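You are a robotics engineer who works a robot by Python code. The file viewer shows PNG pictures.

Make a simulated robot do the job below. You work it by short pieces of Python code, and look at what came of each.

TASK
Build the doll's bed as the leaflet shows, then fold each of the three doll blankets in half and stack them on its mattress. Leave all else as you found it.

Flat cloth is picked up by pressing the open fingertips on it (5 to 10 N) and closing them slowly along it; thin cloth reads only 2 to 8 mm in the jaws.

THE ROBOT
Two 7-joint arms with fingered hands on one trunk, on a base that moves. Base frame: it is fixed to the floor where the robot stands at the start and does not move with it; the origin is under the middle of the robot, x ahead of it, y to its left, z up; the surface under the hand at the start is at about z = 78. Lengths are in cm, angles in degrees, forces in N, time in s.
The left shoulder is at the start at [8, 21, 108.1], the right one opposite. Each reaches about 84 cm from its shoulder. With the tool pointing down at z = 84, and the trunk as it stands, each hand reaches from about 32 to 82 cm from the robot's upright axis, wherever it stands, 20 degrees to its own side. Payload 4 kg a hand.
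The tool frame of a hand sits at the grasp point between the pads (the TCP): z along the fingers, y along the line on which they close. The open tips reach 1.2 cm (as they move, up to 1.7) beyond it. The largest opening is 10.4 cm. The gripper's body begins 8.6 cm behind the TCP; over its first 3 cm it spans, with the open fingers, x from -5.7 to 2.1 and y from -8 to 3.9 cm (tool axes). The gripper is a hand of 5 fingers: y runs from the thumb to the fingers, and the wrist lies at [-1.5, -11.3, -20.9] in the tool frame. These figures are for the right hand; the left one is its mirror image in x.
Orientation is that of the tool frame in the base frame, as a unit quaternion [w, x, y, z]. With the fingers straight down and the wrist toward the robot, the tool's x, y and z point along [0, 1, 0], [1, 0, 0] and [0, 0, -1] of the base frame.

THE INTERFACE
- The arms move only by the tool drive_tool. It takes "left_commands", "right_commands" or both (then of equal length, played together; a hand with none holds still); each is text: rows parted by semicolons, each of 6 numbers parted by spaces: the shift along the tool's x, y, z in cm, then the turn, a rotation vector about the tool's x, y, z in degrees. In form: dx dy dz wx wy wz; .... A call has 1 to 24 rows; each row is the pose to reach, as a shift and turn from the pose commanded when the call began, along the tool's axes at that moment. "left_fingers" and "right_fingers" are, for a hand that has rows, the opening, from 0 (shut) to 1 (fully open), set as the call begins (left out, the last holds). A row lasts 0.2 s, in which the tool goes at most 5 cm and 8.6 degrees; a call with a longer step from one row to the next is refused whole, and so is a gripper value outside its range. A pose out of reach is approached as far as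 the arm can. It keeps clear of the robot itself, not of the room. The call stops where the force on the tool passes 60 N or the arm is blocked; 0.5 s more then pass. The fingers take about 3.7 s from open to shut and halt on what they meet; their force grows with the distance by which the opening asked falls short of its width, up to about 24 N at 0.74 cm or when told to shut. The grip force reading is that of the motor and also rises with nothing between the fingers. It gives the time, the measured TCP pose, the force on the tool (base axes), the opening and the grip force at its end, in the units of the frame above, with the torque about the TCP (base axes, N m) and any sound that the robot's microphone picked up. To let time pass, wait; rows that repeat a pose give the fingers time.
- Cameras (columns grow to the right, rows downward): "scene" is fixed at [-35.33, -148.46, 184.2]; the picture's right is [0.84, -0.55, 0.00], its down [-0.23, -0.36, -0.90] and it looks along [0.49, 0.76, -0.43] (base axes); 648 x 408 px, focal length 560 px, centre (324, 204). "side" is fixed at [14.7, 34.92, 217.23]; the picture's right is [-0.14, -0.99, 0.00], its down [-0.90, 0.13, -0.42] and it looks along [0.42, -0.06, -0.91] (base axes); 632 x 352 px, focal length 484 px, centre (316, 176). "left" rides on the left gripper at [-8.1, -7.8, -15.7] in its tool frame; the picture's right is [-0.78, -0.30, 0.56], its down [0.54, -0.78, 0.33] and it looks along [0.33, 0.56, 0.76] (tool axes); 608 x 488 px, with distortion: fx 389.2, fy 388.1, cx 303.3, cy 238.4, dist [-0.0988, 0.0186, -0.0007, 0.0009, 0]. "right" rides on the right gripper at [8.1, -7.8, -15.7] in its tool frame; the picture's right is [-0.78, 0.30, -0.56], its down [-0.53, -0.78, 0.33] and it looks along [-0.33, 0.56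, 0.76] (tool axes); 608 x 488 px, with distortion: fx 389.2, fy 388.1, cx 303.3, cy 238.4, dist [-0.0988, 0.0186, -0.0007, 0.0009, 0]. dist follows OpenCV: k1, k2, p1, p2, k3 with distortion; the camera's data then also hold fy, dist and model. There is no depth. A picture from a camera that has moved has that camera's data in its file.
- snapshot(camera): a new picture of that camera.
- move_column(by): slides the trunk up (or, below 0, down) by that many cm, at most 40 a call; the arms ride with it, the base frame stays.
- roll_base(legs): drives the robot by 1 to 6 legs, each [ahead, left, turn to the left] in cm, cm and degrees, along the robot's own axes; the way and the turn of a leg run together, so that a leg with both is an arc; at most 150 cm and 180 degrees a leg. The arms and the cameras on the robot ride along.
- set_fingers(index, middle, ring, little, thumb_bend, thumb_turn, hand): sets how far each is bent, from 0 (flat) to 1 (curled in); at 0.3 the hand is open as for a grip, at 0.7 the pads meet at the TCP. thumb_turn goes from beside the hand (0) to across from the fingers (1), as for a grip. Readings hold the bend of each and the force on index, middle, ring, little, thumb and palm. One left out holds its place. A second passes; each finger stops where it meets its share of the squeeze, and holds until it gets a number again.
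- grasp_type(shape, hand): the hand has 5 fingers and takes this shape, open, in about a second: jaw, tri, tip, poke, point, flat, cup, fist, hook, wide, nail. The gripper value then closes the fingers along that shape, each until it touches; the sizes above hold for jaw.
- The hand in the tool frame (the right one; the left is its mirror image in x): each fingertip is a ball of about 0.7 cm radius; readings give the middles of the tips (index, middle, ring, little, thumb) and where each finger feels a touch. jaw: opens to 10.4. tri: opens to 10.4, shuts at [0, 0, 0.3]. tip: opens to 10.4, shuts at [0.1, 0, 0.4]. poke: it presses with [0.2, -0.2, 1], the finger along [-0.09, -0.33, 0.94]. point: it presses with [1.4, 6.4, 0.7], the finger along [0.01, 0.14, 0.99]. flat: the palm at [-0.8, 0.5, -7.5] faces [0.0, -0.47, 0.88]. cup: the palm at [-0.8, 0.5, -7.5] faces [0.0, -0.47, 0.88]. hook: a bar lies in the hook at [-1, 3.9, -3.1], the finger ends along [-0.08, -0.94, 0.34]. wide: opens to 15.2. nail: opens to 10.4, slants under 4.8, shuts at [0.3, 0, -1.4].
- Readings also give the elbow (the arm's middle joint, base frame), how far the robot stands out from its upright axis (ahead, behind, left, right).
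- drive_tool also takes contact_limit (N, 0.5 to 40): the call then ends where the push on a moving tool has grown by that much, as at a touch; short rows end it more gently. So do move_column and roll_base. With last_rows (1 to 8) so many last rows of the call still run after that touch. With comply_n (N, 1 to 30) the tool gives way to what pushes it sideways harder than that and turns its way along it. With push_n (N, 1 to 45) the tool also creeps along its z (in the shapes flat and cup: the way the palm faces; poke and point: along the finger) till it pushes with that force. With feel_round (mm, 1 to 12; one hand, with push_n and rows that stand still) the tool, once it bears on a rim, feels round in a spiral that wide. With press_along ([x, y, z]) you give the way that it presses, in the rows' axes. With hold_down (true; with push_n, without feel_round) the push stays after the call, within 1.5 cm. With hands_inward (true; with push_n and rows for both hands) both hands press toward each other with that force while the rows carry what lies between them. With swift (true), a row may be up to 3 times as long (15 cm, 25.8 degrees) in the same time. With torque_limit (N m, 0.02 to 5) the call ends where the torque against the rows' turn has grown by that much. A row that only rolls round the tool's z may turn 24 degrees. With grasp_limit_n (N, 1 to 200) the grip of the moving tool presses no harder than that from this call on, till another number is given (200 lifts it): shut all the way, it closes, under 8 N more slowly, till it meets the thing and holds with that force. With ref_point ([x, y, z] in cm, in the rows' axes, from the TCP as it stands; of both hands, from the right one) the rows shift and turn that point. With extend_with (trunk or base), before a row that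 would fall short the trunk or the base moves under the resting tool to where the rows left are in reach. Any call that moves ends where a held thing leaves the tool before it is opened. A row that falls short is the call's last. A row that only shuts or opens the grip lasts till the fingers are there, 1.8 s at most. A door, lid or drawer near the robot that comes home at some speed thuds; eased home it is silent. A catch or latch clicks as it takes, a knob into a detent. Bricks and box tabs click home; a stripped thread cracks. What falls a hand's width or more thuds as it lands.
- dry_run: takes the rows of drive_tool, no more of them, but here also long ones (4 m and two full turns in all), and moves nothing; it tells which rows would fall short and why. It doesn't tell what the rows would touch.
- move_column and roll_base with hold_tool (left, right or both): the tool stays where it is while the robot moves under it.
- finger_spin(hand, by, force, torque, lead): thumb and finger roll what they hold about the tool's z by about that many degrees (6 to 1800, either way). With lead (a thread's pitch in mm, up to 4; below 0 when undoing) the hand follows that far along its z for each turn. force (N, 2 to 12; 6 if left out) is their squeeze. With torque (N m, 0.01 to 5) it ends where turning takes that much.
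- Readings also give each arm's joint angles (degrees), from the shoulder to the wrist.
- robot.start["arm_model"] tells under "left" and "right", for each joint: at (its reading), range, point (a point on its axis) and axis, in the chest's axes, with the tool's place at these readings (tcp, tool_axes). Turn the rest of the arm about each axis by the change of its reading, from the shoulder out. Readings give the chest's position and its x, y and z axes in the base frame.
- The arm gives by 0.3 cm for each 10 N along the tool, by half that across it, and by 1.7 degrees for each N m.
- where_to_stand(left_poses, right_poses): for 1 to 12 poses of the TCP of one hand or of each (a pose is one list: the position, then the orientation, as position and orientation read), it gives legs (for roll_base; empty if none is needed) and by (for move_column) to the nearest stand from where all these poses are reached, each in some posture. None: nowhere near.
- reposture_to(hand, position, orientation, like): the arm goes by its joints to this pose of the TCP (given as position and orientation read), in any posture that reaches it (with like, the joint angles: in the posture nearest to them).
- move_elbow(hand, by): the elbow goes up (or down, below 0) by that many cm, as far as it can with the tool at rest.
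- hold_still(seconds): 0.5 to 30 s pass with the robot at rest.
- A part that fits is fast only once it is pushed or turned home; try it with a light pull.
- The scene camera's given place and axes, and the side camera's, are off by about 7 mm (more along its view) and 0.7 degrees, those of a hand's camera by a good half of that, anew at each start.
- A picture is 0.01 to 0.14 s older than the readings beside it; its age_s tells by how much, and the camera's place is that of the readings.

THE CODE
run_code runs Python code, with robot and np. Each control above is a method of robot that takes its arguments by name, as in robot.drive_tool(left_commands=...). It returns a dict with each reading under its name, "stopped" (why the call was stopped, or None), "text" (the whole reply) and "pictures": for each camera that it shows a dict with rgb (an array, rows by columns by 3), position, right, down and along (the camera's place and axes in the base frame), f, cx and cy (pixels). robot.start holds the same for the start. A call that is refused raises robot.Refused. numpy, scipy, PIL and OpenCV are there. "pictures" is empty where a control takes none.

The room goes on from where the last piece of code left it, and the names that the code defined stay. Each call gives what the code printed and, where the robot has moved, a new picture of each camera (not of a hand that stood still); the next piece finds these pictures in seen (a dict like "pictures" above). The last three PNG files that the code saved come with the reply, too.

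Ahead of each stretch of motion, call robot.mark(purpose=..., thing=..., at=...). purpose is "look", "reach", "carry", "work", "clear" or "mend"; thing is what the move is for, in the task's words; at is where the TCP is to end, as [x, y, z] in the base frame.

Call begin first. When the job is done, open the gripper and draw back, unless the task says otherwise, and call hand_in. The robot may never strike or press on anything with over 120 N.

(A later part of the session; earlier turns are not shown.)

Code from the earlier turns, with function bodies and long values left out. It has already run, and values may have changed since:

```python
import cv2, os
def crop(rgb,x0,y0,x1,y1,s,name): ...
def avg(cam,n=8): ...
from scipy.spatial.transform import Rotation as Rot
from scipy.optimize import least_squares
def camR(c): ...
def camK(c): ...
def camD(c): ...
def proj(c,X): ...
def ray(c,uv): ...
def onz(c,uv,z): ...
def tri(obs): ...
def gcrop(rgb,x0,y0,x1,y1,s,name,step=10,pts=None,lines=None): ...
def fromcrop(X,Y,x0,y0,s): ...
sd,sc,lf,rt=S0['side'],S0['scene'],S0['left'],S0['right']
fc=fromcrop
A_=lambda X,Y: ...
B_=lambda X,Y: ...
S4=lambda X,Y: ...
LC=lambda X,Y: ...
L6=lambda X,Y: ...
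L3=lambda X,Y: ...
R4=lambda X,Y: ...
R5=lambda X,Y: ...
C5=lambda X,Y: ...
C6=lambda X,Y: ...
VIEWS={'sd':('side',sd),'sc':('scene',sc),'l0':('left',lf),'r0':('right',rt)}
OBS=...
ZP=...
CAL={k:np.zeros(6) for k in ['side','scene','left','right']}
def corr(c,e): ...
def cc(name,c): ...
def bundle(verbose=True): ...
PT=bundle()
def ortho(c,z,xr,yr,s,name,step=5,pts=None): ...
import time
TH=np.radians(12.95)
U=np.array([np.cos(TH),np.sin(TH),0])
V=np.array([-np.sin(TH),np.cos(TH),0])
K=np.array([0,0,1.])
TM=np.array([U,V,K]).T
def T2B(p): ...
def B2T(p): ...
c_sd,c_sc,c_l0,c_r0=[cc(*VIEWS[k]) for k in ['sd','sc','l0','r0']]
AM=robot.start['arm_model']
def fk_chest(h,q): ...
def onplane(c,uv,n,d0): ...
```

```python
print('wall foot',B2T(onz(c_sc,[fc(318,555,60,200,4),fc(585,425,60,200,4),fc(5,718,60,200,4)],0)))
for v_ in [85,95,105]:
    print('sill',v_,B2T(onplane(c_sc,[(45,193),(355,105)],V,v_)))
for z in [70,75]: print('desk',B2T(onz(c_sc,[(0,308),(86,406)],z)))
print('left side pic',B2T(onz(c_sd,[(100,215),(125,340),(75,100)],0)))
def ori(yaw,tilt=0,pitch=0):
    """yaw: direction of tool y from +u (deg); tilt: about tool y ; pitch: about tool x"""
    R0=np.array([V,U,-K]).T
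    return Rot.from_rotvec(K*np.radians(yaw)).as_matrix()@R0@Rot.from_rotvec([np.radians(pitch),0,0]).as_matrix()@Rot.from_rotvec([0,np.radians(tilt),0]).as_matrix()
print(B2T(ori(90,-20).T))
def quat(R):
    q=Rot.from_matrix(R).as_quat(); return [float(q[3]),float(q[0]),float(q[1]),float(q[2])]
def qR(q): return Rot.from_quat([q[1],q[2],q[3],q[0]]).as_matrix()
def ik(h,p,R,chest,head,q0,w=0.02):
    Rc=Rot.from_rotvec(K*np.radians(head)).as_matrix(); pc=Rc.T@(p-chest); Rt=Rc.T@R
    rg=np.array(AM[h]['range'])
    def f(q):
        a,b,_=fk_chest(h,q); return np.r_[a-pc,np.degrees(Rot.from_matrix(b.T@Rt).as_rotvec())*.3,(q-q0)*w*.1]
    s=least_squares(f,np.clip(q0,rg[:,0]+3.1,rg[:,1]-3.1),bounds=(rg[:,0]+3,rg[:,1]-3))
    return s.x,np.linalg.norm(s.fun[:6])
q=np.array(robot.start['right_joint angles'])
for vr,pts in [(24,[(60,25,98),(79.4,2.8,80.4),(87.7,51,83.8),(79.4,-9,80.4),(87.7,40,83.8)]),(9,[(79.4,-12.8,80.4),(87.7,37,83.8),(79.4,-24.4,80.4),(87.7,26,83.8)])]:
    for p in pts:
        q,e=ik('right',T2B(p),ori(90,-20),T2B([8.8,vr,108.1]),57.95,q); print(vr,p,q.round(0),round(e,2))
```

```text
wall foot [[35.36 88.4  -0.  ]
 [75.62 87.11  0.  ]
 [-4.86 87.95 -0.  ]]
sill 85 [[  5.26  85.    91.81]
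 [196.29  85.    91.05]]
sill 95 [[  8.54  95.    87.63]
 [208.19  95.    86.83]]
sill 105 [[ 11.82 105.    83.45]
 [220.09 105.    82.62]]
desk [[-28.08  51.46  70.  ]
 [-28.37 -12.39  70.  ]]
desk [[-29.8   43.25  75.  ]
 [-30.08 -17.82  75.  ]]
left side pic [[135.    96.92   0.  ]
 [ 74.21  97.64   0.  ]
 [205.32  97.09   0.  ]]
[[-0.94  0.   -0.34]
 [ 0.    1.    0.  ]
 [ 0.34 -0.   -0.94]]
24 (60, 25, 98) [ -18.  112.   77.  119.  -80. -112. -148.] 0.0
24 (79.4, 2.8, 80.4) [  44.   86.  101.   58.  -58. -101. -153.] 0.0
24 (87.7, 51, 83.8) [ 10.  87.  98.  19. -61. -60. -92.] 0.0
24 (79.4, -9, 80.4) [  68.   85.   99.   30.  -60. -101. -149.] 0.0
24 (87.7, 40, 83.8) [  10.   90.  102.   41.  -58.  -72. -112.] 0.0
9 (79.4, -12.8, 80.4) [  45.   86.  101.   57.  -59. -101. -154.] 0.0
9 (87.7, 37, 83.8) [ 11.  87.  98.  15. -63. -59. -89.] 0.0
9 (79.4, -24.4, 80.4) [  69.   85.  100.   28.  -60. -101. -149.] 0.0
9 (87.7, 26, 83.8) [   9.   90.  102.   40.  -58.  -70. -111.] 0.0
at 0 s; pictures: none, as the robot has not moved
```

```python
LAST=dict(robot.start)
def upd(r):
    global LAST
    LAST={**LAST,**r}; return r
def pose(h): return np.array(LAST[h+'_position'],float),qR(LAST[h+'_orientation'])
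def rep(h,r=None):
    r=r or LAST; p,R=pose(h)
    print(h,'T',B2T(p),'y',B2T(R[:,1]).round(3).tolist(),'z',B2T(R[:,2]).round(3).tolist(),'F',B2T(r[h+'_force']).round(1),'open',r[h+'_opening'],'grip',r[h+'_grip_force'],'ff',r[h+'_finger forces'],'q',r[h+'_joint angles'],'stopped',r.get('stopped'),'t',r['clock'])
def leg_to(u,v,head):
    x,y,h=LAST['robot x, y, heading']; P_=T2B([u,v,0]); th=np.radians(head+np.degrees(TH)-h); hh=np.radians(h)
    d=np.array([[np.cos(hh),np.sin(hh)],[-np.sin(hh),np.cos(hh)]])@(P_[:2]-[x,y])
    if abs(th)>1e-4:
        A=np.array([[np.sin(th),-(1-np.cos(th))],[1-np.cos(th),np.sin(th)]])/th; d=np.linalg.solve(A,d)
    return [round(float(d[0]),2),round(float(d[1]),2),round(float(np.degrees(th)),2)]
def basepose():
    x,y,h=LAST['robot x, y, heading']; return B2T([x,y,0])[:2],h-np.degrees(TH)
RS=ori(-90,20); print(B2T(RS.T))
q=np.array(robot.start['left_joint angles'])
for vr,pts in [(29.4,[(79.4,2.8,80.4),(87.7,51,83.8),(87.7,51,94),(79.4,-9,80.4),(87.7,40,83.8)]),(14.5,[(79.4,-12.8,80.4),(87.7,37,83.8),(79.4,-24.4,80.4),(87.7,26,83.8)])]:
    for p in pts:
        q,e=ik('left',T2B(p),RS,T2B([9.3,vr,108.1]),-32.05,q); print(vr,p,q.round(0),round(e,2))
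L=leg_to(9.2,29.6,-45); print(L)
robot.mark(purpose='reach',thing='first slat',at=T2B([79.4,2.8,80.4]).tolist())
r=upd(robot.roll_base(legs=[L])); print(r['text'][:1500]); print(basepose())
r=upd(robot.grasp_type(shape='tip',hand='left')); print(r['left_fingertips'],r['left_bend']); rep('left')
```

```text
[[ 0.94  0.    0.34]
 [ 0.   -1.    0.  ]
 [ 0.34  0.   -0.94]]
29.4 (79.4, 2.8, 80.4) [ 43.  71. -72.  56.  74. -53. -45.] 0.0
29.4 (87.7, 51, 83.8) [  79.   78.  -54.   25.   93.  -86. -111.] 0.0
29.4 (87.7, 51, 94) [  79.   88.  -52.   24.   95.  -94. -105.] 0.0
29.4 (79.4, -9, 80.4) [ 17.  77. -65.  26.  75. -49. -51.] 0.0
29.4 (87.7, 40, 83.8) [ 76.  72. -54.  44.  87. -80. -94.] 0.0
14.5 (79.4, -12.8, 80.4) [ 40.  67. -61.  55.  65. -58. -47.] 0.0
14.5 (87.7, 37, 83.8) [  78.   78.  -44.   22.   84.  -89. -113.] 0.0
14.5 (79.4, -24.4, 80.4) [ 15.  75. -54.  23.  66. -50. -53.] 0.0
14.5 (87.7, 26, 83.8) [ 74.  69. -43.  43.  78. -84. -95.] 0.0
[-6.69, 30.53, -31.95]
clock: 2.7
left_position: [55.4, 34.11, 106.02]
left_orientation: [0.0, 0.873, 0.489, -0.002]
left_force: [-1.4, -1.1, -0.3]
left_ft_torque: [0.16, -0.25, 0.13]
left_opening: 10.38
left_grip_force: 0.0
left_shape: jaw
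left_bend: [0.3, 0.3, 0.3, 0.3, 0.3, 0.97]
left_finger forces: [0.1, 0.0, 0.0, 0.0, 0.1, 0.1]
left_fingertips: [[-0.52, 5.84, 0.31], [1.11, 5.94, 0.35], [2.81, 6.01, -0.02], [4.3, 5.72, -1.91], [0.02, -5.96, 0.16]]
left_joint angles: [73.4, 96.6, -50.0, 106.3, 87.0, -95.7, 33.3]
left_elbow: [41.0, 65.6, 110.3]
right_position: [33.82, -3.19, 102.88]
right_orientation: [-0.001, 0.872, 0.489, -0.003]
right_force: [1.1, 1.5, 0.3]
right_ft_torque: [-0.25, 0.15, -0.11]
right_opening: 10.38
right_grip_force: 0.1
right_shape: jaw
right_bend: [0.3, 0.3, 0.3, 0.3, 0.3, 0.97]
right_finger forces: [0.0, 0.0, 0.1, 0.0, 0.0, 0.0]
right_fingertips: [[0.67, 5.82, 0.26], [-1.12, 5.91, 0.37], [-2.79, 5.91, -0.03], [-4.31, 5.73, -1.95], [-0.04, -5.92, 0.22]]
right_joint angles: [-66.0, 92.7, 53.7, 110.8, -79.6, -96.3, -41.3]
right_elbow: [21.6, 27.0, 108.3]
trunk travel left (down, up): [-45.6, 38.4]
robot x, y, heading: [2.2, 31.05, -31.6]
stands out: [53.0, 27.0, 57.0, 29.0]
chest position: [2.22, 30.88, 108.11]
chest axes: [[0.8524, -0.523, -0.002], [0.523, 0.8524, -0.0021], [0.0028, 0.0007, 1.0]]
(array([ 9.1 , 29.77]), np.float64(-44.55))
[[0.06, 5.81, 0.33], [0.92, -0.39, -4.31], [2.48, -0.69, -5.19], [3.59, -0.91, -5.58], [0.02, -5.96, 0.16]] [0.31, 0.9, 0.93, 0.92, 0.33, 0.97]
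left T [ 61.58  20.77 106.05] y [0.714, -0.7, -0.001] z [-0.002, -0.001, -1.0] F [-0.7 -0.8  0.2] open 9.89 grip 0.1 ff [0.0, 0.0, 0.0, 0.0, 0.1, 0.0] q [73.3, 96.6, -50.0, 106.3, 87.0, -95.7, 33.4] stopped None t 3.6
at 4 s; pictures: scene, right, left, side
```

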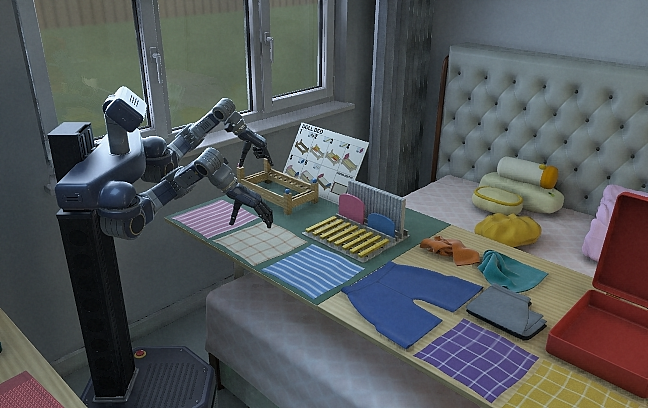

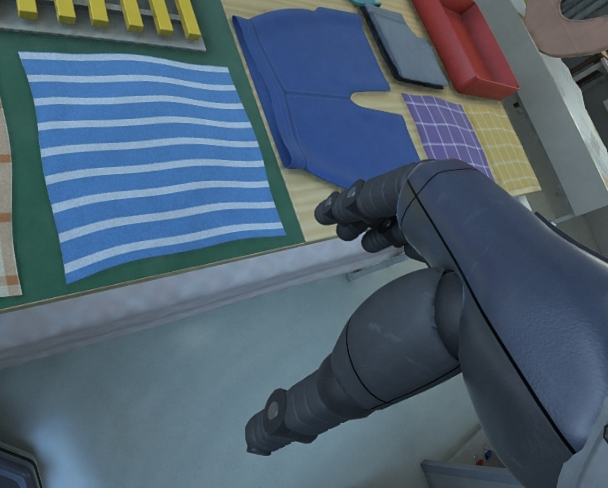

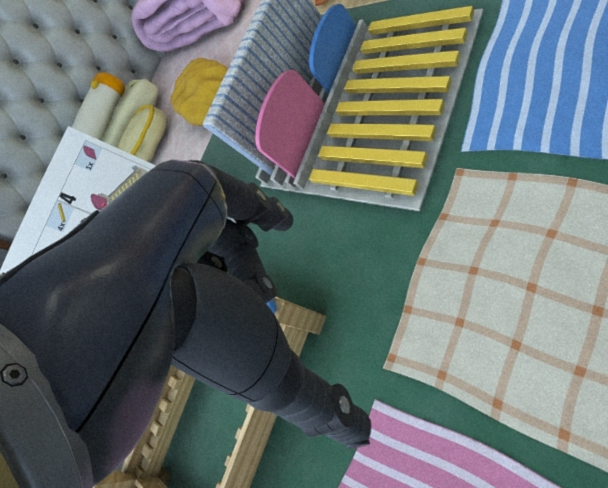

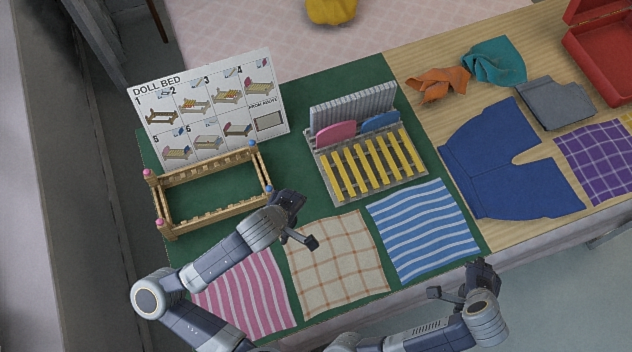

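```python
l1=avg('left'); sd1=avg('side'); sc1=avg('scene'); r1=avg('right',4)
VIEWS['l1']=('left',l1); VIEWS['r1']=('right',r1)
# automatic plaid crossing points
def plaid_dots(c):
    im=cv2.GaussianBlur(c['rgb'].astype(np.float32),(0,0),0.8); w=(im[...,0]-im[...,2])/(im.sum(2)+1)
    return w
def refine_dot(c,uv,rad):
    w=plaid_dots(c); u,v=uv
    for it in range(5):
        x0,y0=int(round(u)),int(round(v)); 
        if min(x0,y0)<rad+1 or x0>w.shape[1]-rad-2 or y0>w.shape[0]-rad-2: return None
        p=w[y0-rad:y0+rad+1,x0-rad:x0+rad+1]; yy,xx=np.mgrid[y0-rad:y0+rad+1,x0-rad:x0+rad+1]
        m=np.clip(p-(p.max()*.62),0,None)
        if p.max()<0.13: return None
        u,v=(m*xx).sum()/m.sum(),(m*yy).sum()/m.sum()
    return (u,v)
VIEWS['sd1']=('side',sd1)
g0=B2T(PT['p8']); dots={}
for i in range(5):
    for j in range(5):
        X=T2B([67.2-5.85*i,-0.55+6.0*j,78.28]); o={}
        uv=refine_dot(sd1,proj(cc('side',sd1),X)[0],3)
        if uv is None: continue
        X=onz(cc('side',sd1),uv,78.28)[0]; o['sd1']=uv
        for v in ['l0','l1']:
            c=cc(*VIEWS[v]); p=proj(c,X)[0]; uv=refine_dot(c,p,7)
            if uv is not None and np.linalg.norm(np.array(uv)-p)<5: o[v]=uv
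        if len(o)>1: OBS[f'd{i}{j}']=o; ZP[f'd{i}{j}']=(78.28,0.3)
for k in ['p1','p2','p3','p4','p5','p6']: OBS.pop(k)
gcrop(l1['rgb'],290,0,520,230,5,'a.png',10)
gcrop(l1['rgb'],100,280,420,488,4,'b.png',10)
gcrop(sc1['rgb'],225,150,335,225,11,'c.png',10)
PT=bundle()
```

```text
{'side': array([ 0.08,  0.05, -0.08, -0.04,  0.13, -0.  ]), 'scene': array([ 0.06, -0.38,  0.2 , -0.01,  0.68, -0.11]), 'left': array([ 0.03,  0.12, -0.25, -0.12, -0.09, -0.19]), 'right': array([-0.05,  0.06,  0.01, -0.16, -0.09,  0.19])}
trayNL [67.27 20.77 78.73] {'sd': 0.2, 'l0': 0.2, 'r0': 0.2, 'sc': 0.6}
trayNR [ 74.4  -10.26  78.79] {'sd': 0.1, 'r0': 0.0, 'sc': 0.1}
blueFL [66.54 11.71 78.21] {'sd': 0.1, 'l0': 0.2, 'r0': 0.3, 'sc': 0.4}
plaidFR [65.89 13.96 78.31] {'sd': 0.2, 'l0': 0.2, 'r0': 0.2, 'sc': 0.3}
blueFR [ 72.94 -13.63  78.14] {'sd': 0.1, 'r0': 0.1, 'sc': 0.3}
blueNR [ 47.24 -19.7   78.15] {'r0': 0.1, 'sc': 0.2}
blueNL [40.95  5.59 78.32] {'sd': 0.1, 'sc': 0.2}
plaidNR [40.08  9.37 78.31] {'sd': 0.2, 'sc': 0.2}
plaidFL [61.12 39.41 78.36] {'sd': 0.4, 'l0': 0.2, 'sc': 0.2}
pinkFR [59.92 42.88 78.31] {'sd': 0.1, 'l0': 0.1, 'sc': 0.2}
pinkFL [53.9  67.99 78.39] {'sd': 0.2, 'l0': 0.1}
matNR [ 46.42 -22.87  78.18] {'r0': 0.1, 'sc': 0.2}
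p7 [59.26 12.98 78.27] {'sd': 0.3, 'l0': 0.1, 'r0': 0.1}
p8 [65.26 14.43 78.25] {'sd': 0.4, 'l0': 0.2, 'r0': 0.1}
knobBF [88.02 43.59 88.54] {'sd': 0.2, 'l0': 0.0, 'sc': 0.4}
knobBN [72.27 39.99 88.54] {'sd': 0.1, 'l0': 0.1}
knobPN [65.12 70.56 91.93] {'sd': 0.1, 'sc': 0.1}
leafTL [101.38  75.77 104.64] {'sd': 0.4, 'l0': 0.1, 'sc': 0.4}
leafTR [110.7   34.9  104.48] {'sd': 0.4, 'sc': 0.6}
leafBR [95.95 31.48 78.52] {'sd': 0.2, 'l0': 0.1}
d00 [65.17 14.43 78.31] {'sd1': 0.0, 'l0': 0.0, 'l1': 0.0}
d01 [64.12 20.36 78.32] {'sd1': 0.1, 'l0': 0.1, 'l1': 0.0}
d02 [63.65 26.4  78.32] {'sd1': 0.1, 'l0': 0.1, 'l1': 0.0}
d03 [62.08 32.13 78.34] {'sd1': 0.1, 'l0': 0.0, 'l1': 0.0}
d10 [59.25 12.99 78.28] {'sd1': 0.2, 'l0': 0.1, 'l1': 0.0}
d11 [58.46 18.81 78.22] {'sd1': 0.2, 'l0': 0.1, 'l1': 0.0}
d12 [57.86 24.71 78.26] {'sd1': 0.1, 'l0': 0.0, 'l1': 0.1}
d14 [55.06 36.25 78.32] {'sd1': 0.1, 'l0': 0.0, 'l1': 0.1}
d20 [53.32 11.62 78.25] {'sd1': 0.1, 'l0': 0.0, 'l1': 0.0}
d21 [52.71 17.66 78.23] {'sd1': 0.1, 'l0': 0.0, 'l1': 0.0}
d22 [51.86 23.68 78.25] {'sd1': 0.1, 'l0': 0.0, 'l1': 0.0}
d23 [50.44 29.59 78.26] {'sd1': 0.1, 'l0': 0.0, 'l1': 0.0}
d24 [49.12 35.5  78.34] {'sd1': 0.1, 'l0': 0.1, 'l1': 0.1}
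d31 [46.79 17.16 78.28] {'sd1': 0.1, 'l0': 0.0}
d32 [45.77 23.03 78.22] {'sd1': 0.0, 'l0': 0.0, 'l1': 0.0}
d33 [44.61 28.83 78.26] {'sd1': 0.0, 'l0': 0.0, 'l1': 0.0}
d34 [43.16 34.52 78.29] {'sd1': 0.0, 'l0': 0.0, 'l1': 0.0}
d42 [39.8  21.88 78.29] {'sd1': 0.1, 'l0': 0.0}
d43 [38.85 27.76 78.28] {'sd1': 0.0, 'l0': 0.0}
d44 [37.14 33.55 78.26] {'sd1': 0.1, 'l0': 0.0}
at 4 s; pictures: a.png, b.png, c.png
```

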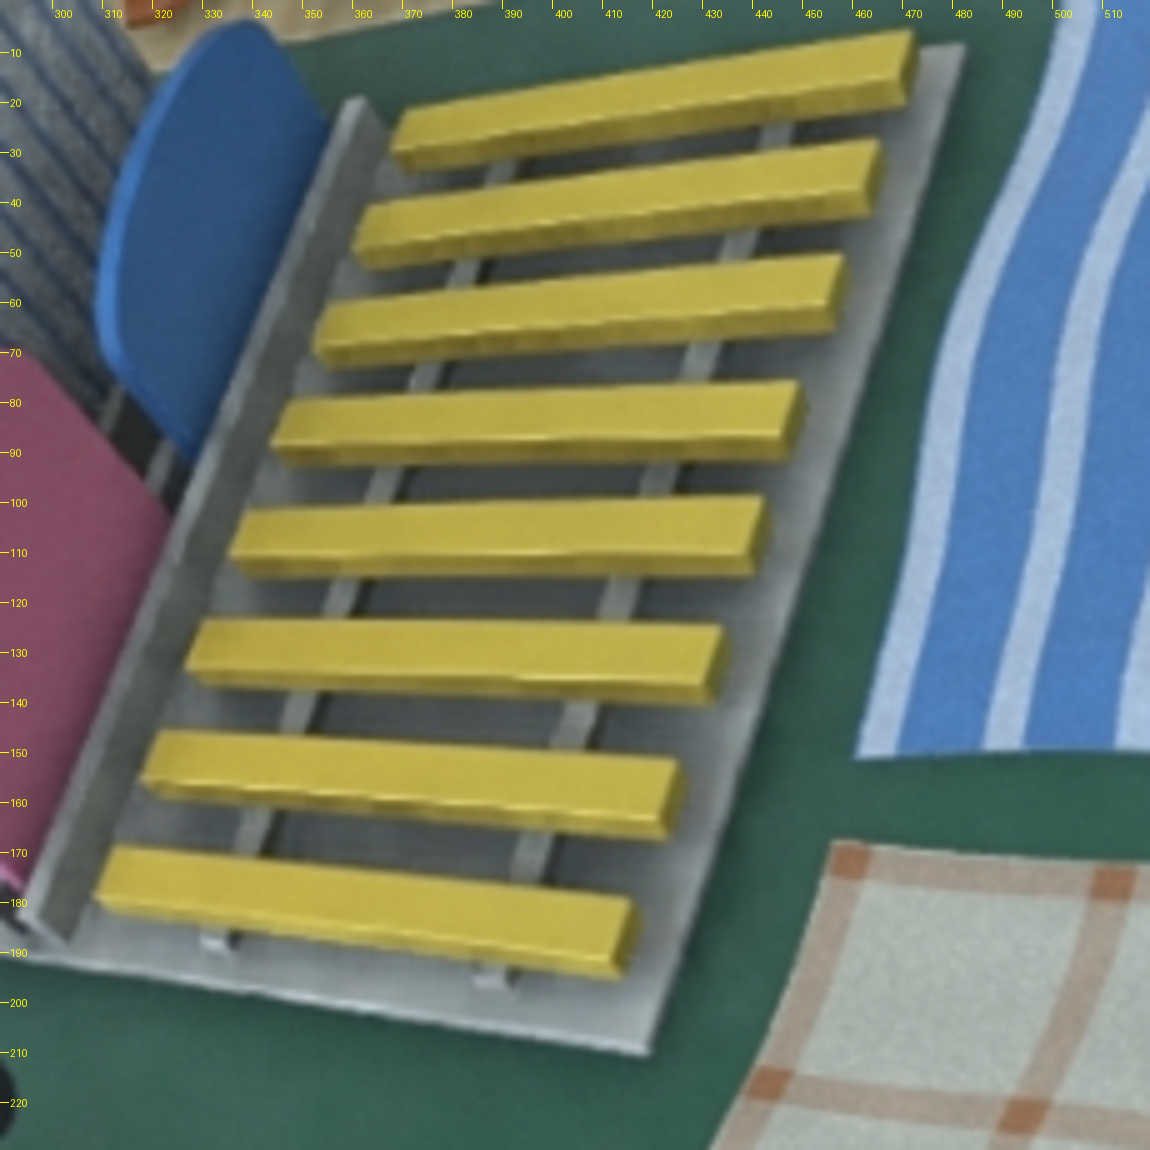

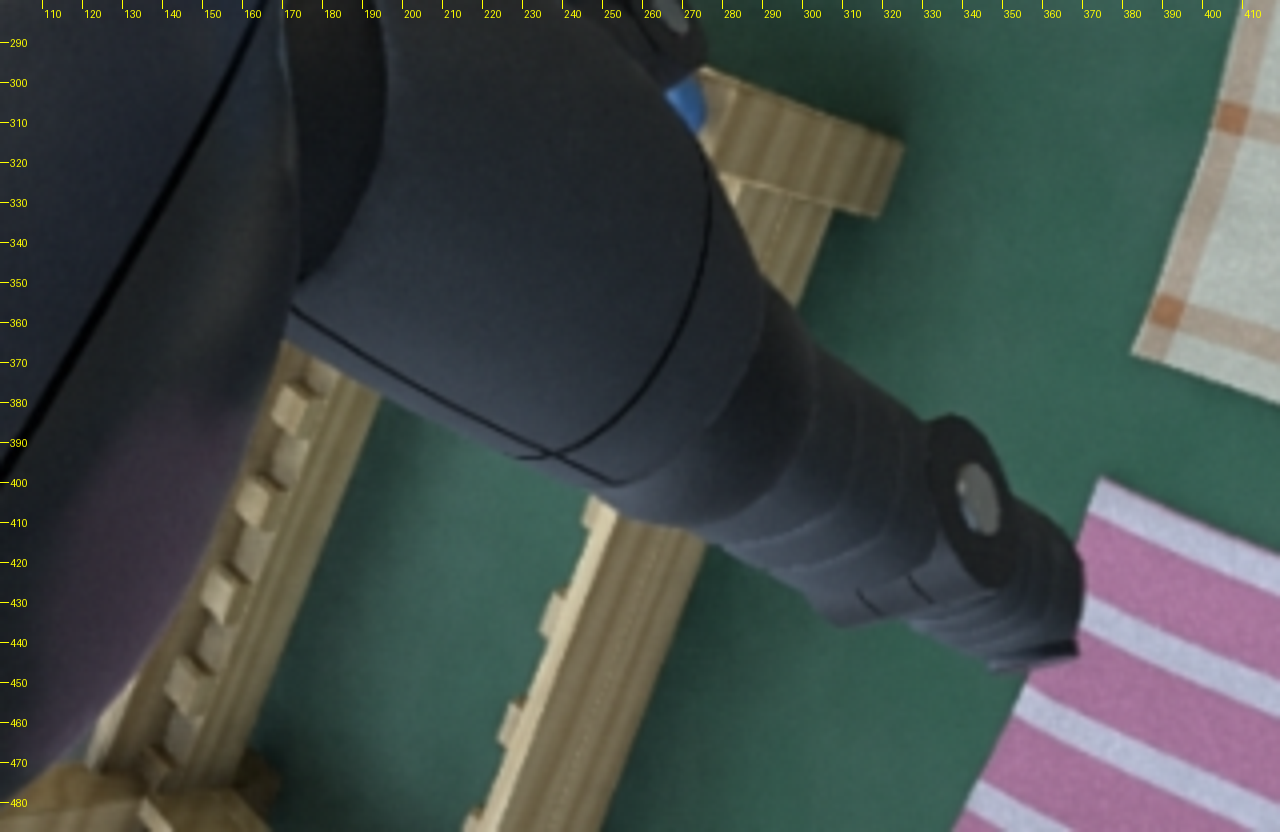

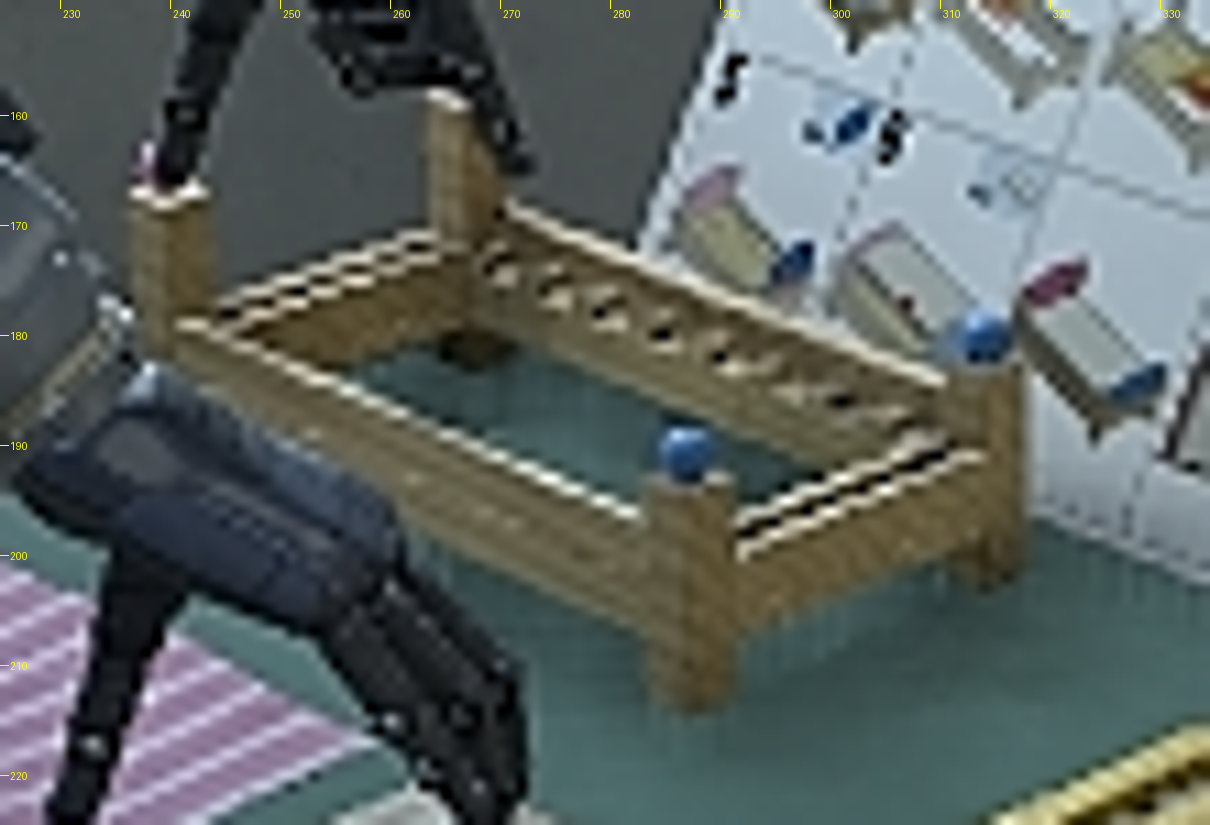

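```python
from scipy.ndimage import map_coordinates, gaussian_filter1d
from scipy.spatial.transform import Slerp
def yellow(c):
    if '_y' not in c:
        im=c['rgb'].astype(np.float32); c['_y']=(np.minimum(im[...,0],im[...,1]+15)-im[...,2])
    return c['_y']
BE=[(0,1),(2,3),(4,5),(6,7),(0,2),(1,3),(4,6),(5,7),(0,4),(1,5),(2,6),(3,7)]
SG=np.array([[a,b,c] for c in(-1,1) for b in(-1,1) for a in(-1,1)])
def box(cen,R,dim): return cen+(SG*np.array(dim)/2)@R.T
def sil_edges(cen,R,dim,cam):
    l=R.T@(cam-cen); vis={(a,s):(l[a]*s>dim[a]/2) for a in range(3) for s in(-1,1)}
    out=[]
    for i,j in BE:
        f=[(a,SG[i][a]) for a in range(3) if SG[i][a]==SG[j][a]]
        if vis[f[0]]!=vis[f[1]]: out.append((i,j))
    return out
def measure_box(c,F,cen,R,dim,rng=4,thr=25,n_per_cm=1.2,dark=None):
    """returns list of (i,j,t,uv,normal) of the outline of a box that is bright in F"""
    C=box(cen,R,dim); out=[]; c0=proj(c,cen)[0]; H,W=F.shape; ss=np.arange(-rng-3,rng+3.01,.25)
    for i,j in sil_edges(cen,R,dim,c['position']):
        L=np.linalg.norm(C[i]-C[j]); n=max(2,int(L*n_per_cm)); m=min(.3,.35/L)
        for t in np.linspace(m,1-m,n):
            X=C[i]*(1-t)+C[j]*t
            if (X-c['position'])@c['along']<3: continue
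            p,p2,pc=proj(c,[X,X+(C[j]-C[i])*.01/L,cen+(C[j]-C[i])*(t-.5)])
            if not(8<p[0]<W-8 and 8<p[1]<H-8): continue
            d=(p2-p)/np.linalg.norm(p2-p); nn=np.array([d[1],-d[0]])
            if nn@(p-pc)<0: nn=-nn
            pr=np.mean([map_coordinates(F,[p[1]+k*d[1]+ss*nn[1],p[0]+k*d[0]+ss*nn[0]],order=1) for k in(-1,0,1)],0)
            g=-gaussian_filter1d(pr,2,order=1); g[:12]=0;g[-12:]=0; k=int(np.argmax(g))
            hi,lo=pr[k-8] if k>=8 else 0,pr[min(k+8,len(pr)-1)]
            if hi-lo<thr or k<=12 or k>=len(ss)-13 or lo>0.45*hi: continue
            if dark is not None:
                o=p+nn*(ss[k]+3)
                if dark(o): continue
            mid=(hi+lo)/2; seg=pr[k-8:k+9]; kk=np.where((seg[:-1]>=mid)&(seg[1:]<mid))[0]
            if not len(kk): continue
            kk=kk[np.argmin(abs(kk-8))]; s=ss[k-8+kk]+.25*(seg[kk]-mid)/(seg[kk]-seg[kk+1])
            out.append((i,j,t,p+nn*s,nn))
    return out
def box_res(c,M,cen,R,dim):
    if not M: return np.zeros(0)
    C=box(cen,R,dim); X=np.array([C[i]*(1-t)+C[j]*t for i,j,t,_,_ in M])
    return ((proj(c,X)-np.array([m[3] for m in M]))*np.array([m[4] for m in M])).sum(1)
def Rz(a): return Rot.from_rotvec(K*np.radians(a)).as_matrix()
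SD=np.array([16.6,1.6,1.0]); SZ=80.15
SL=np.array([[79.2,2.85-3.9*i,0] for i in range(8)])
def slat_box(s,z=None): return T2B([s[0],s[1],SZ if z is None else z]),Rz(s[2])@TM
SVIEWS={'l0':range(5),'l1':range(8),'r0':range(8),'sd1':range(8),'r1':range(2,8)}
def fit_slats(iters=3,cal=True,rng=4):
    global SD,SZ,SL,PT
    names=['side','left','right']; pts=[p for p in OBS if p[0]=='d']
    for it in range(iters):
        M={}
        for v,ids in SVIEWS.items():
            c=cc(*VIEWS[v]); F=yellow(VIEWS[v][1])
            for i in ids: M[v,i]=measure_box(c,F,*slat_box(SL[i]),SD,rng=(2 if v[:2]=='sd' else rng))
        def res(x):
            E={n:x[6*k:6*k+6] for k,n in enumerate(names)}; dim=x[18:21];z=x[21];S=x[22:46].reshape(8,3);X=x[46:].reshape(-1,3);r=[]
            for n in names:
                s=(0.5,0.45) if n=='side' else (0.28,0.25); r+=[E[n][:3]/s[0],E[n][3:]/s[1]]
            for v,(n,c0) in VIEWS.items():
                if n not in E: continue
                c=corr(c0,E[n]); idx=[k for k,p in enumerate(pts) if v in OBS[p]]
                if idx: r.append(((proj(c,X[idx])-np.array([OBS[pts[k]][v] for k in idx]))/0.35).ravel())
                for i in SVIEWS.get(v,[]): r.append(box_res(c,M[v,i],*slat_box(S[i],z),dim)/(1.2 if v[0]!='s' else 1.5))
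            r.append((X[:,2]-78.28)/0.8); return np.concatenate(r)
        x0=np.r_[np.concatenate([CAL[n] for n in names]),SD,SZ,SL.ravel(),np.ravel([PT[p] for p in pts])]
        s=least_squares(res,x0,loss='soft_l1',f_scale=0.7,max_nfev=12); x=s.x
        for k,n in enumerate(names): CAL[n]=x[6*k:6*k+6]
        SD=x[18:21];SZ=x[21];SL=x[22:46].reshape(8,3)
        for k,p in enumerate(pts): PT[p]=x[46+3*k:49+3*k]
    print(CAL,SD,SZ,'plaid z',np.mean([PT[p][2] for p in pts]));print(SL.T)
    for v,ids in SVIEWS.items():
        rr=np.concatenate([box_res(cc(*VIEWS[v]),M[v,i],*slat_box(SL[i]),SD) for i in ids]); print(v,len(rr),rr.mean().round(2),rr.std().round(2))
t0=time.time(); fit_slats(); print(time.time()-t0)
def box_lines(c,cen,R,dim):
    C=box(cen,R,dim); return [proj(c,np.linspace(C[i],C[j],6)) for i,j in BE]
gcrop(l1['rgb'],290,0,520,230,5,'a.png',10,lines=sum([box_lines(cc('left',l1),*slat_box(s),SD) for s in SL],[]))
```

```text
{'side': array([ 0.08, -0.07,  0.14, -0.12,  0.13,  0.02]), 'scene': array([ 0.06, -0.38,  0.2 , -0.01,  0.68, -0.11]), 'left': array([-0.05,  0.24, -0.23, -0.01,  0.03, -0.29]), 'right': array([-0.03, -0.1 ,  0.03, -0.34, -0.12,  0.07])} [16.42  1.74  1.11] 80.10728202490985 plaid z 78.2550598934857
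[[ 79.19  79.18  79.18  79.17  79.24  79.14  79.14  79.15]
 [  2.88  -1.02  -4.91  -8.82 -12.68 -16.65 -20.57 -24.49]
 [ -0.32  -0.38  -0.33  -0.24  -1.93  -0.14  -0.23  -0.3 ]]
l0 221 0.03 0.15
l1 364 0.07 0.29
r0 261 -0.02 0.27
sd1 368 -0.09 0.23
r1 62 -0.13 0.29
10.939386129379272
at 4 s; pictures: a.png
```

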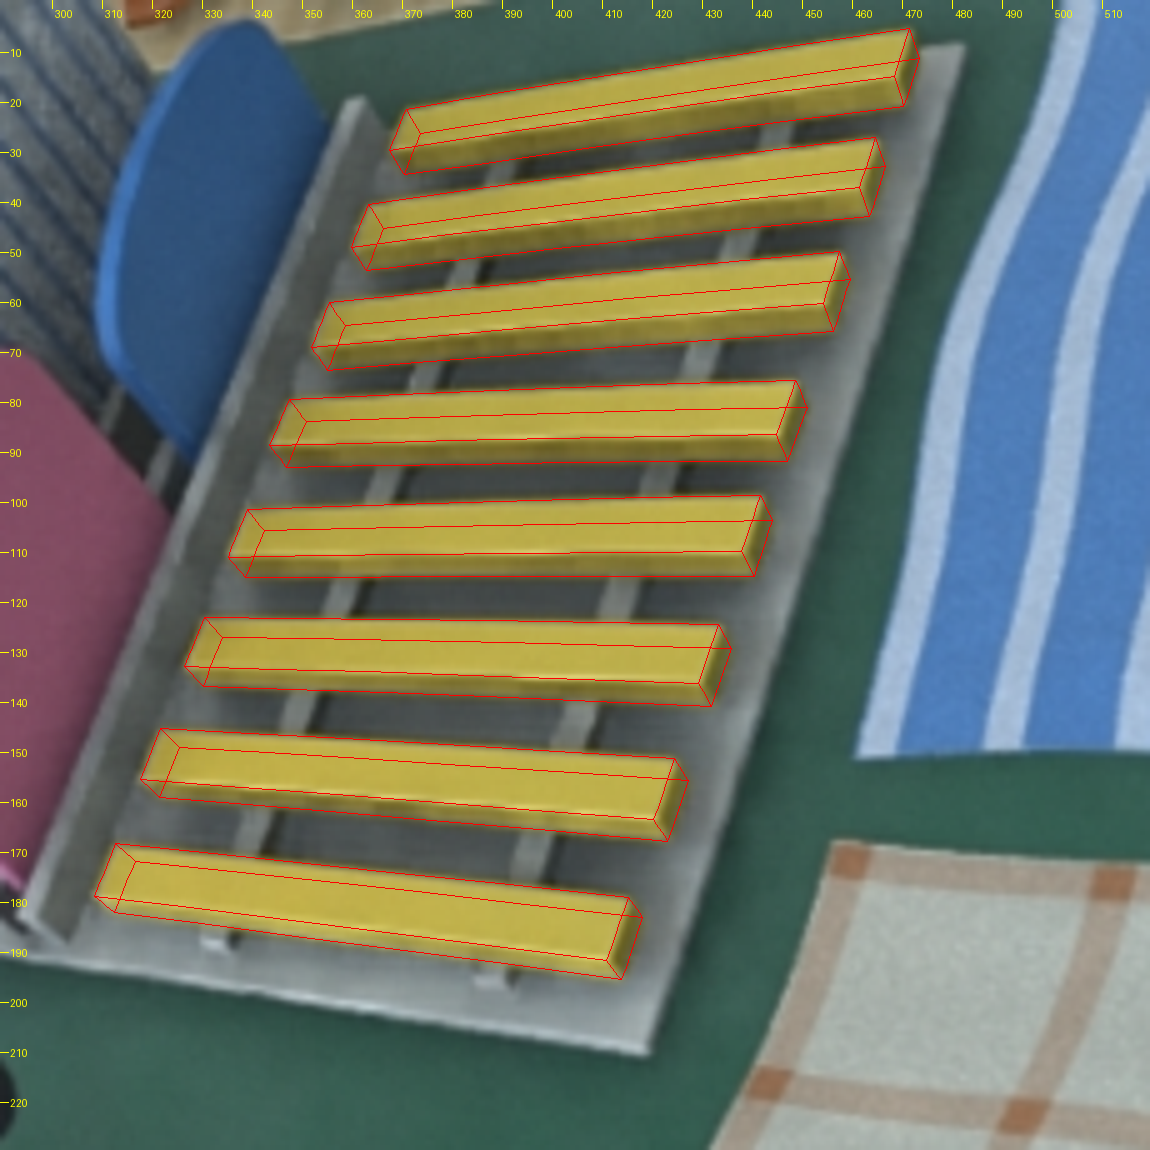

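```python
def path(p0,R0,W,n=None,vmax=3.6,wmax=7.0,blend=0.12,ease=True):
    """W: list of (p,R). Returns n poses on a corner-rounded path with eased speed."""
    Ps=[p0]+[np.array(w[0],float) for w in W]; Rs=[R0]+[w[1] for w in W]
    d=[max(np.linalg.norm(Ps[i+1]-Ps[i])/vmax,np.degrees(Rot.from_matrix(Rs[i].T@Rs[i+1]).magnitude())/wmax,1e-3) for i in range(len(W))]
    s=np.r_[0,np.cumsum(d)]; S=s[-1]
    if n is None: n=int(np.clip(np.ceil(S+(2 if ease else 0)),1,24))
    sl=Slerp(s,Rot.from_matrix(np.array(Rs))); ss=np.linspace(0,S,401)
    Pd=np.array([np.interp(ss,s,np.array(Ps)[:,k]) for k in range(3)]).T
    if len(W)>1 and blend:
        sig=min(blend*S,0.35*min(d[0],d[-1]))/S*400; m=int(4*sig)+1; m=min(m,399)
        E=np.r_[2*Pd[0]-Pd[m:0:-1],Pd,2*Pd[-1]-Pd[-2:-m-2:-1]]; Pd=gaussian_filter1d(E,sig,axis=0)[m:-m]; Pd[-1]=Ps[-1]
    w=np.ones(n)
    if ease and n>=5: w[0]=.4;w[1]=.8;w[-1]=.25;w[-2]=.6;w[-3]=min(w[-3],.9)
    tt=np.cumsum(w)/w.sum()*S; tt=np.minimum(tt,S)
    return [(np.array([np.interp(t,ss,Pd[:,k]) for k in range(3)]),sl(t).as_matrix()) for t in tt]
def rows(p0,R0,L):
    return '; '.join(' '.join('%.3f'%a for a in np.r_[R0.T@(p-p0),np.degrees(Rot.from_matrix(R0.T@R).as_rotvec())]) for p,R in L)
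def dry(h,W,**k):
    p0,R0=pose(h); r=robot.dry_run(**{h+'_commands':rows(p0,R0,W)}); print(r['text'][:900]); return r
def go(h,W,fingers=None,n=None,vmax=3.6,wmax=7.0,blend=0.12,ease=True,hold=0,**kw):
    p0,R0=pose(h); L=path(p0,R0,W,n,vmax,wmax,blend,ease); L+= [L[-1]]*hold
    a={h+'_commands':rows(p0,R0,L)}
    if fingers is not None: a[h+'_fingers']=float(fingers)
    r=upd(robot.drive_tool(**a,**kw)); rep(h)
    ex=[l for l in r['text'].split('\n') if not l.startswith(('left_','right_','clock','trunk travel','robot x','stands out','chest'))]
    if ex: print('   ',ex)
    return r
RSL=lambda yaw=0: Rz(yaw)@ori(-90,20)
W=[(T2B([76,4.5,92]),RSL(-.3)),(T2B([79.05,2.88,84.6]),RSL(-.3))]
dry('left',W+[(T2B([79.05,2.88,80.4]),RSL()),(T2B([87.5,51,95]),RSL()),(T2B([87.5,51,83.8]),RSL()),(T2B([79.05,-8.8,80.4]),RSL())])
```

```text
every row is in reach
left fingertips at the last pose, as now bent (base frame): [[80.2, 3.5, 80.2], [78.1, 9.3, 84.8], [79.2, 9.9, 86.2], [80.1, 10.3, 86.9], [77.6, 14.9, 80.3]]
at 4 s; pictures: scene, side
```

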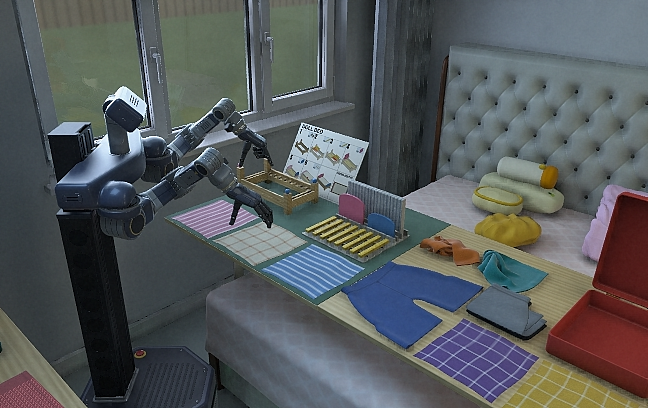

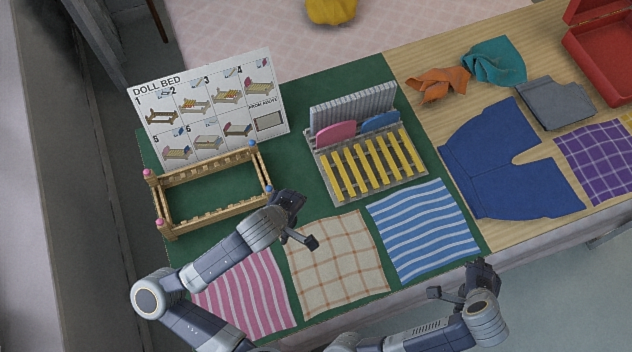

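```python
robot.mark(purpose='reach',thing='first slat',at=T2B([79.05,2.88,80.4]).tolist())
r=go('left',W,fingers=0.26,n=14)
print(r['left_fingertips'],r['left_bend'])
l2=avg('left',5); VIEWS['l2']=('left',l2)
gcrop(l2['rgb'],0,0,608,488,2,'a.png',0,lines=sum([box_lines(cc('left',l2),*slat_box(s),SD) for s in SL],[]))
```

```text
left T [78.92  2.91 84.69] y [-0.008, -1.0, 0.0] z [0.345, -0.003, -0.939] F [-0.5 -0.8 -0.3] open 2.64 grip 0.1 ff [0.0, 0.1, 0.1, 0.0, 0.0, 0.0] q [42.9, 75.5, -70.8, 59.0, 74.8, -57.4, -42.4] stopped None t 7.6
    ["left joints allow a turn about the tool's z of: [50.0, -160.0]"]
[[0.0, 2.01, 0.37], [0.88, -0.41, -4.75], [2.54, -0.73, -5.57], [3.62, -0.74, -6.22], [0.0, -2.23, 0.27]] [0.59, 0.93, 0.95, 0.96, 0.59, 1.0]
at 8 s; pictures: scene, left, side, a.png
```

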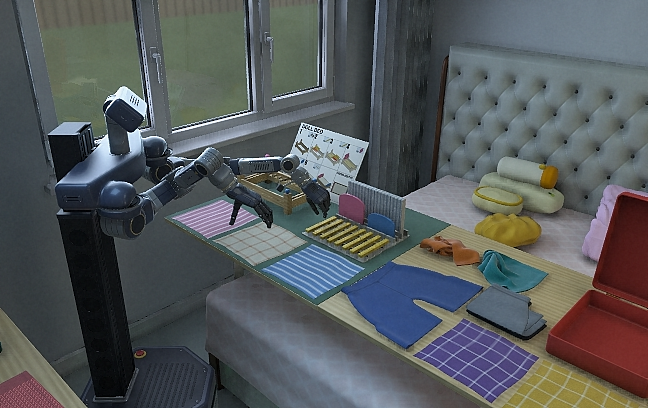

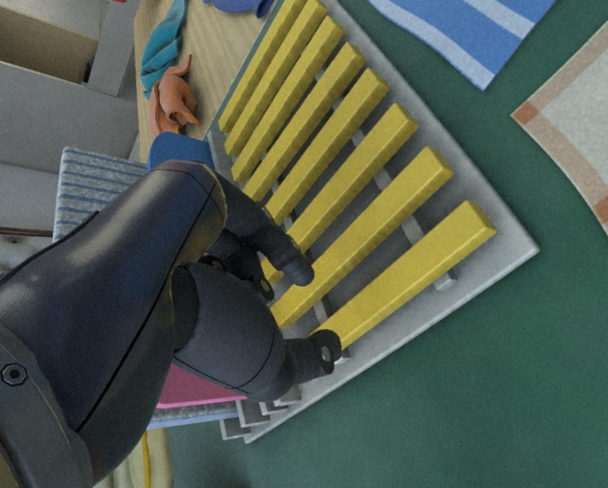

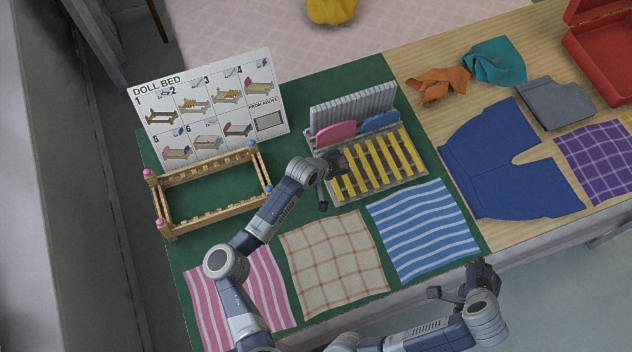

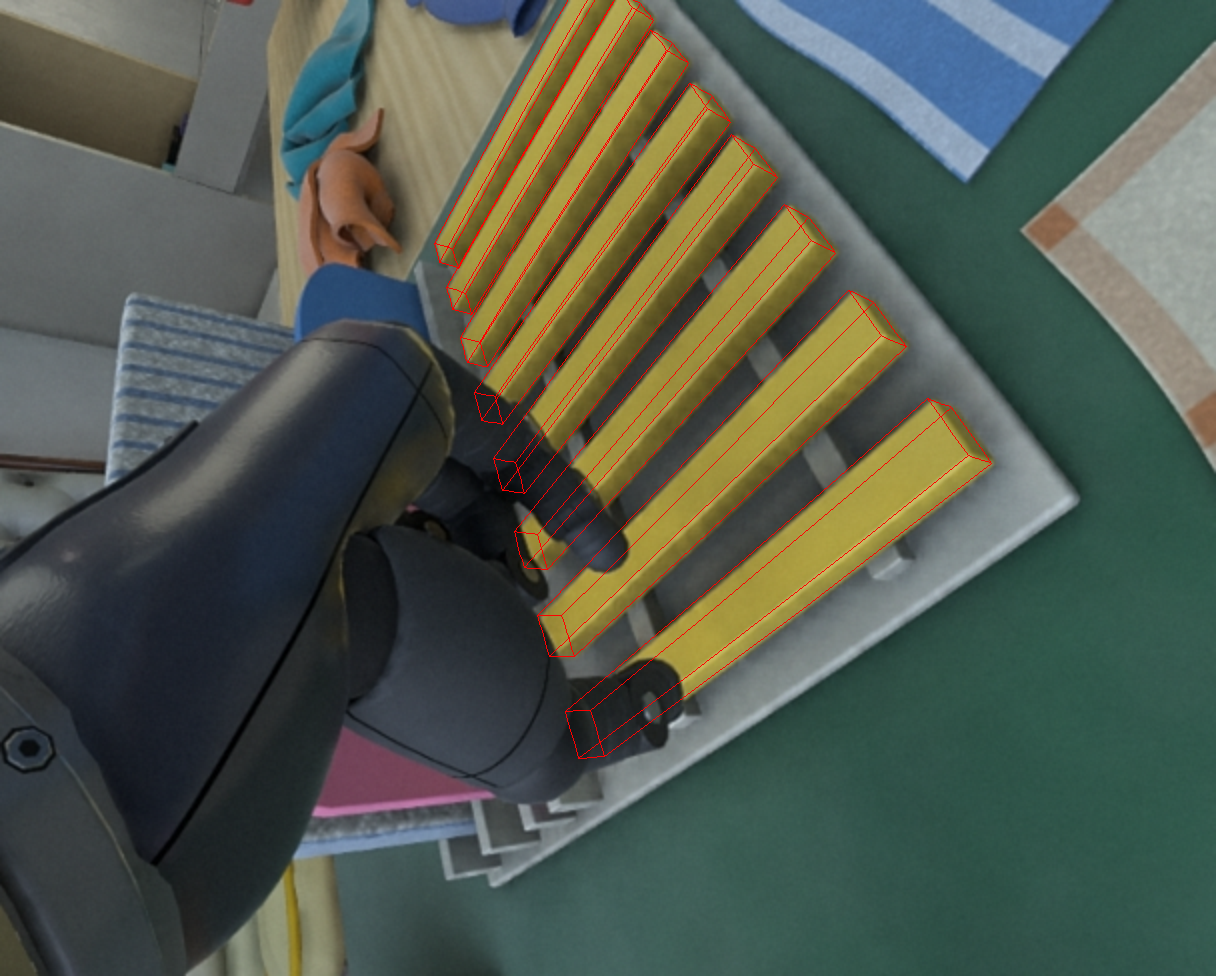

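```python
SVIEWS['l2']=range(4)
c=cc('left',l2); uv=refine_dot(c,proj(c,PT['d00'])[0],12); OBS['d00']['l2']=uv; print(uv,proj(c,PT['d00']))
fit_slats(2)
def ball_line(c,X,r=0.7):
    d=X-c['position'];d/=np.linalg.norm(d);a=np.cross(d,[0,1,.3]);a/=np.linalg.norm(a);b=np.cross(d,a)
    t=np.linspace(0,2*np.pi,30); return proj(c,X+r*(np.outer(np.cos(t),a)+np.outer(np.sin(t),b)))
def tips(h):
    p,R=pose(h); return p+np.array(LAST[h+'_fingertips'])@R.T
c=cc('left',l2)
im=(255*(l2['rgb']/255.)**.6).astype(np.uint8)
gcrop(im,230,220,380,400,7,'a.png',10,lines=[ball_line(c,X) for X in tips('left')[[0,4]]])
print(B2T(tips('left')))
```

```text
(np.float64(525.7515850959934), np.float64(113.11817496663093)) [[525.36 111.01]]
{'side': array([ 0.07, -0.12,  0.03, -0.13,  0.14,  0.14]), 'scene': array([ 0.06, -0.38,  0.2 , -0.01,  0.68, -0.11]), 'left': array([-0.14,  0.24, -0.18, -0.02,  0.14, -0.16]), 'right': array([-0.05, -0.09,  0.07, -0.44, -0.14,  0.11])} [16.43  1.74  1.1 ] 79.97357789835651 plaid z 78.14114705904393
[[ 79.22  79.2   79.18  79.17  79.24  79.13  79.12  79.12]
 [  2.86  -1.05  -4.96  -8.87 -12.73 -16.7  -20.62 -24.54]
 [ -0.41  -0.41  -0.4   -0.32  -2.    -0.22  -0.3   -0.37]]
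l0 221 0.03 0.16
l1 364 0.05 0.3
r0 261 -0.01 0.27
sd1 368 -0.09 0.24
r1 63 -0.13 0.25
l2 152 0.05 0.41
[[79.03  0.9  84.34]
 [78.11  3.33 89.45]
 [79.39  3.63 90.79]
 [80.18  3.64 91.78]
 [79.03  5.14 84.44]]
at 8 s; pictures: a.png
```

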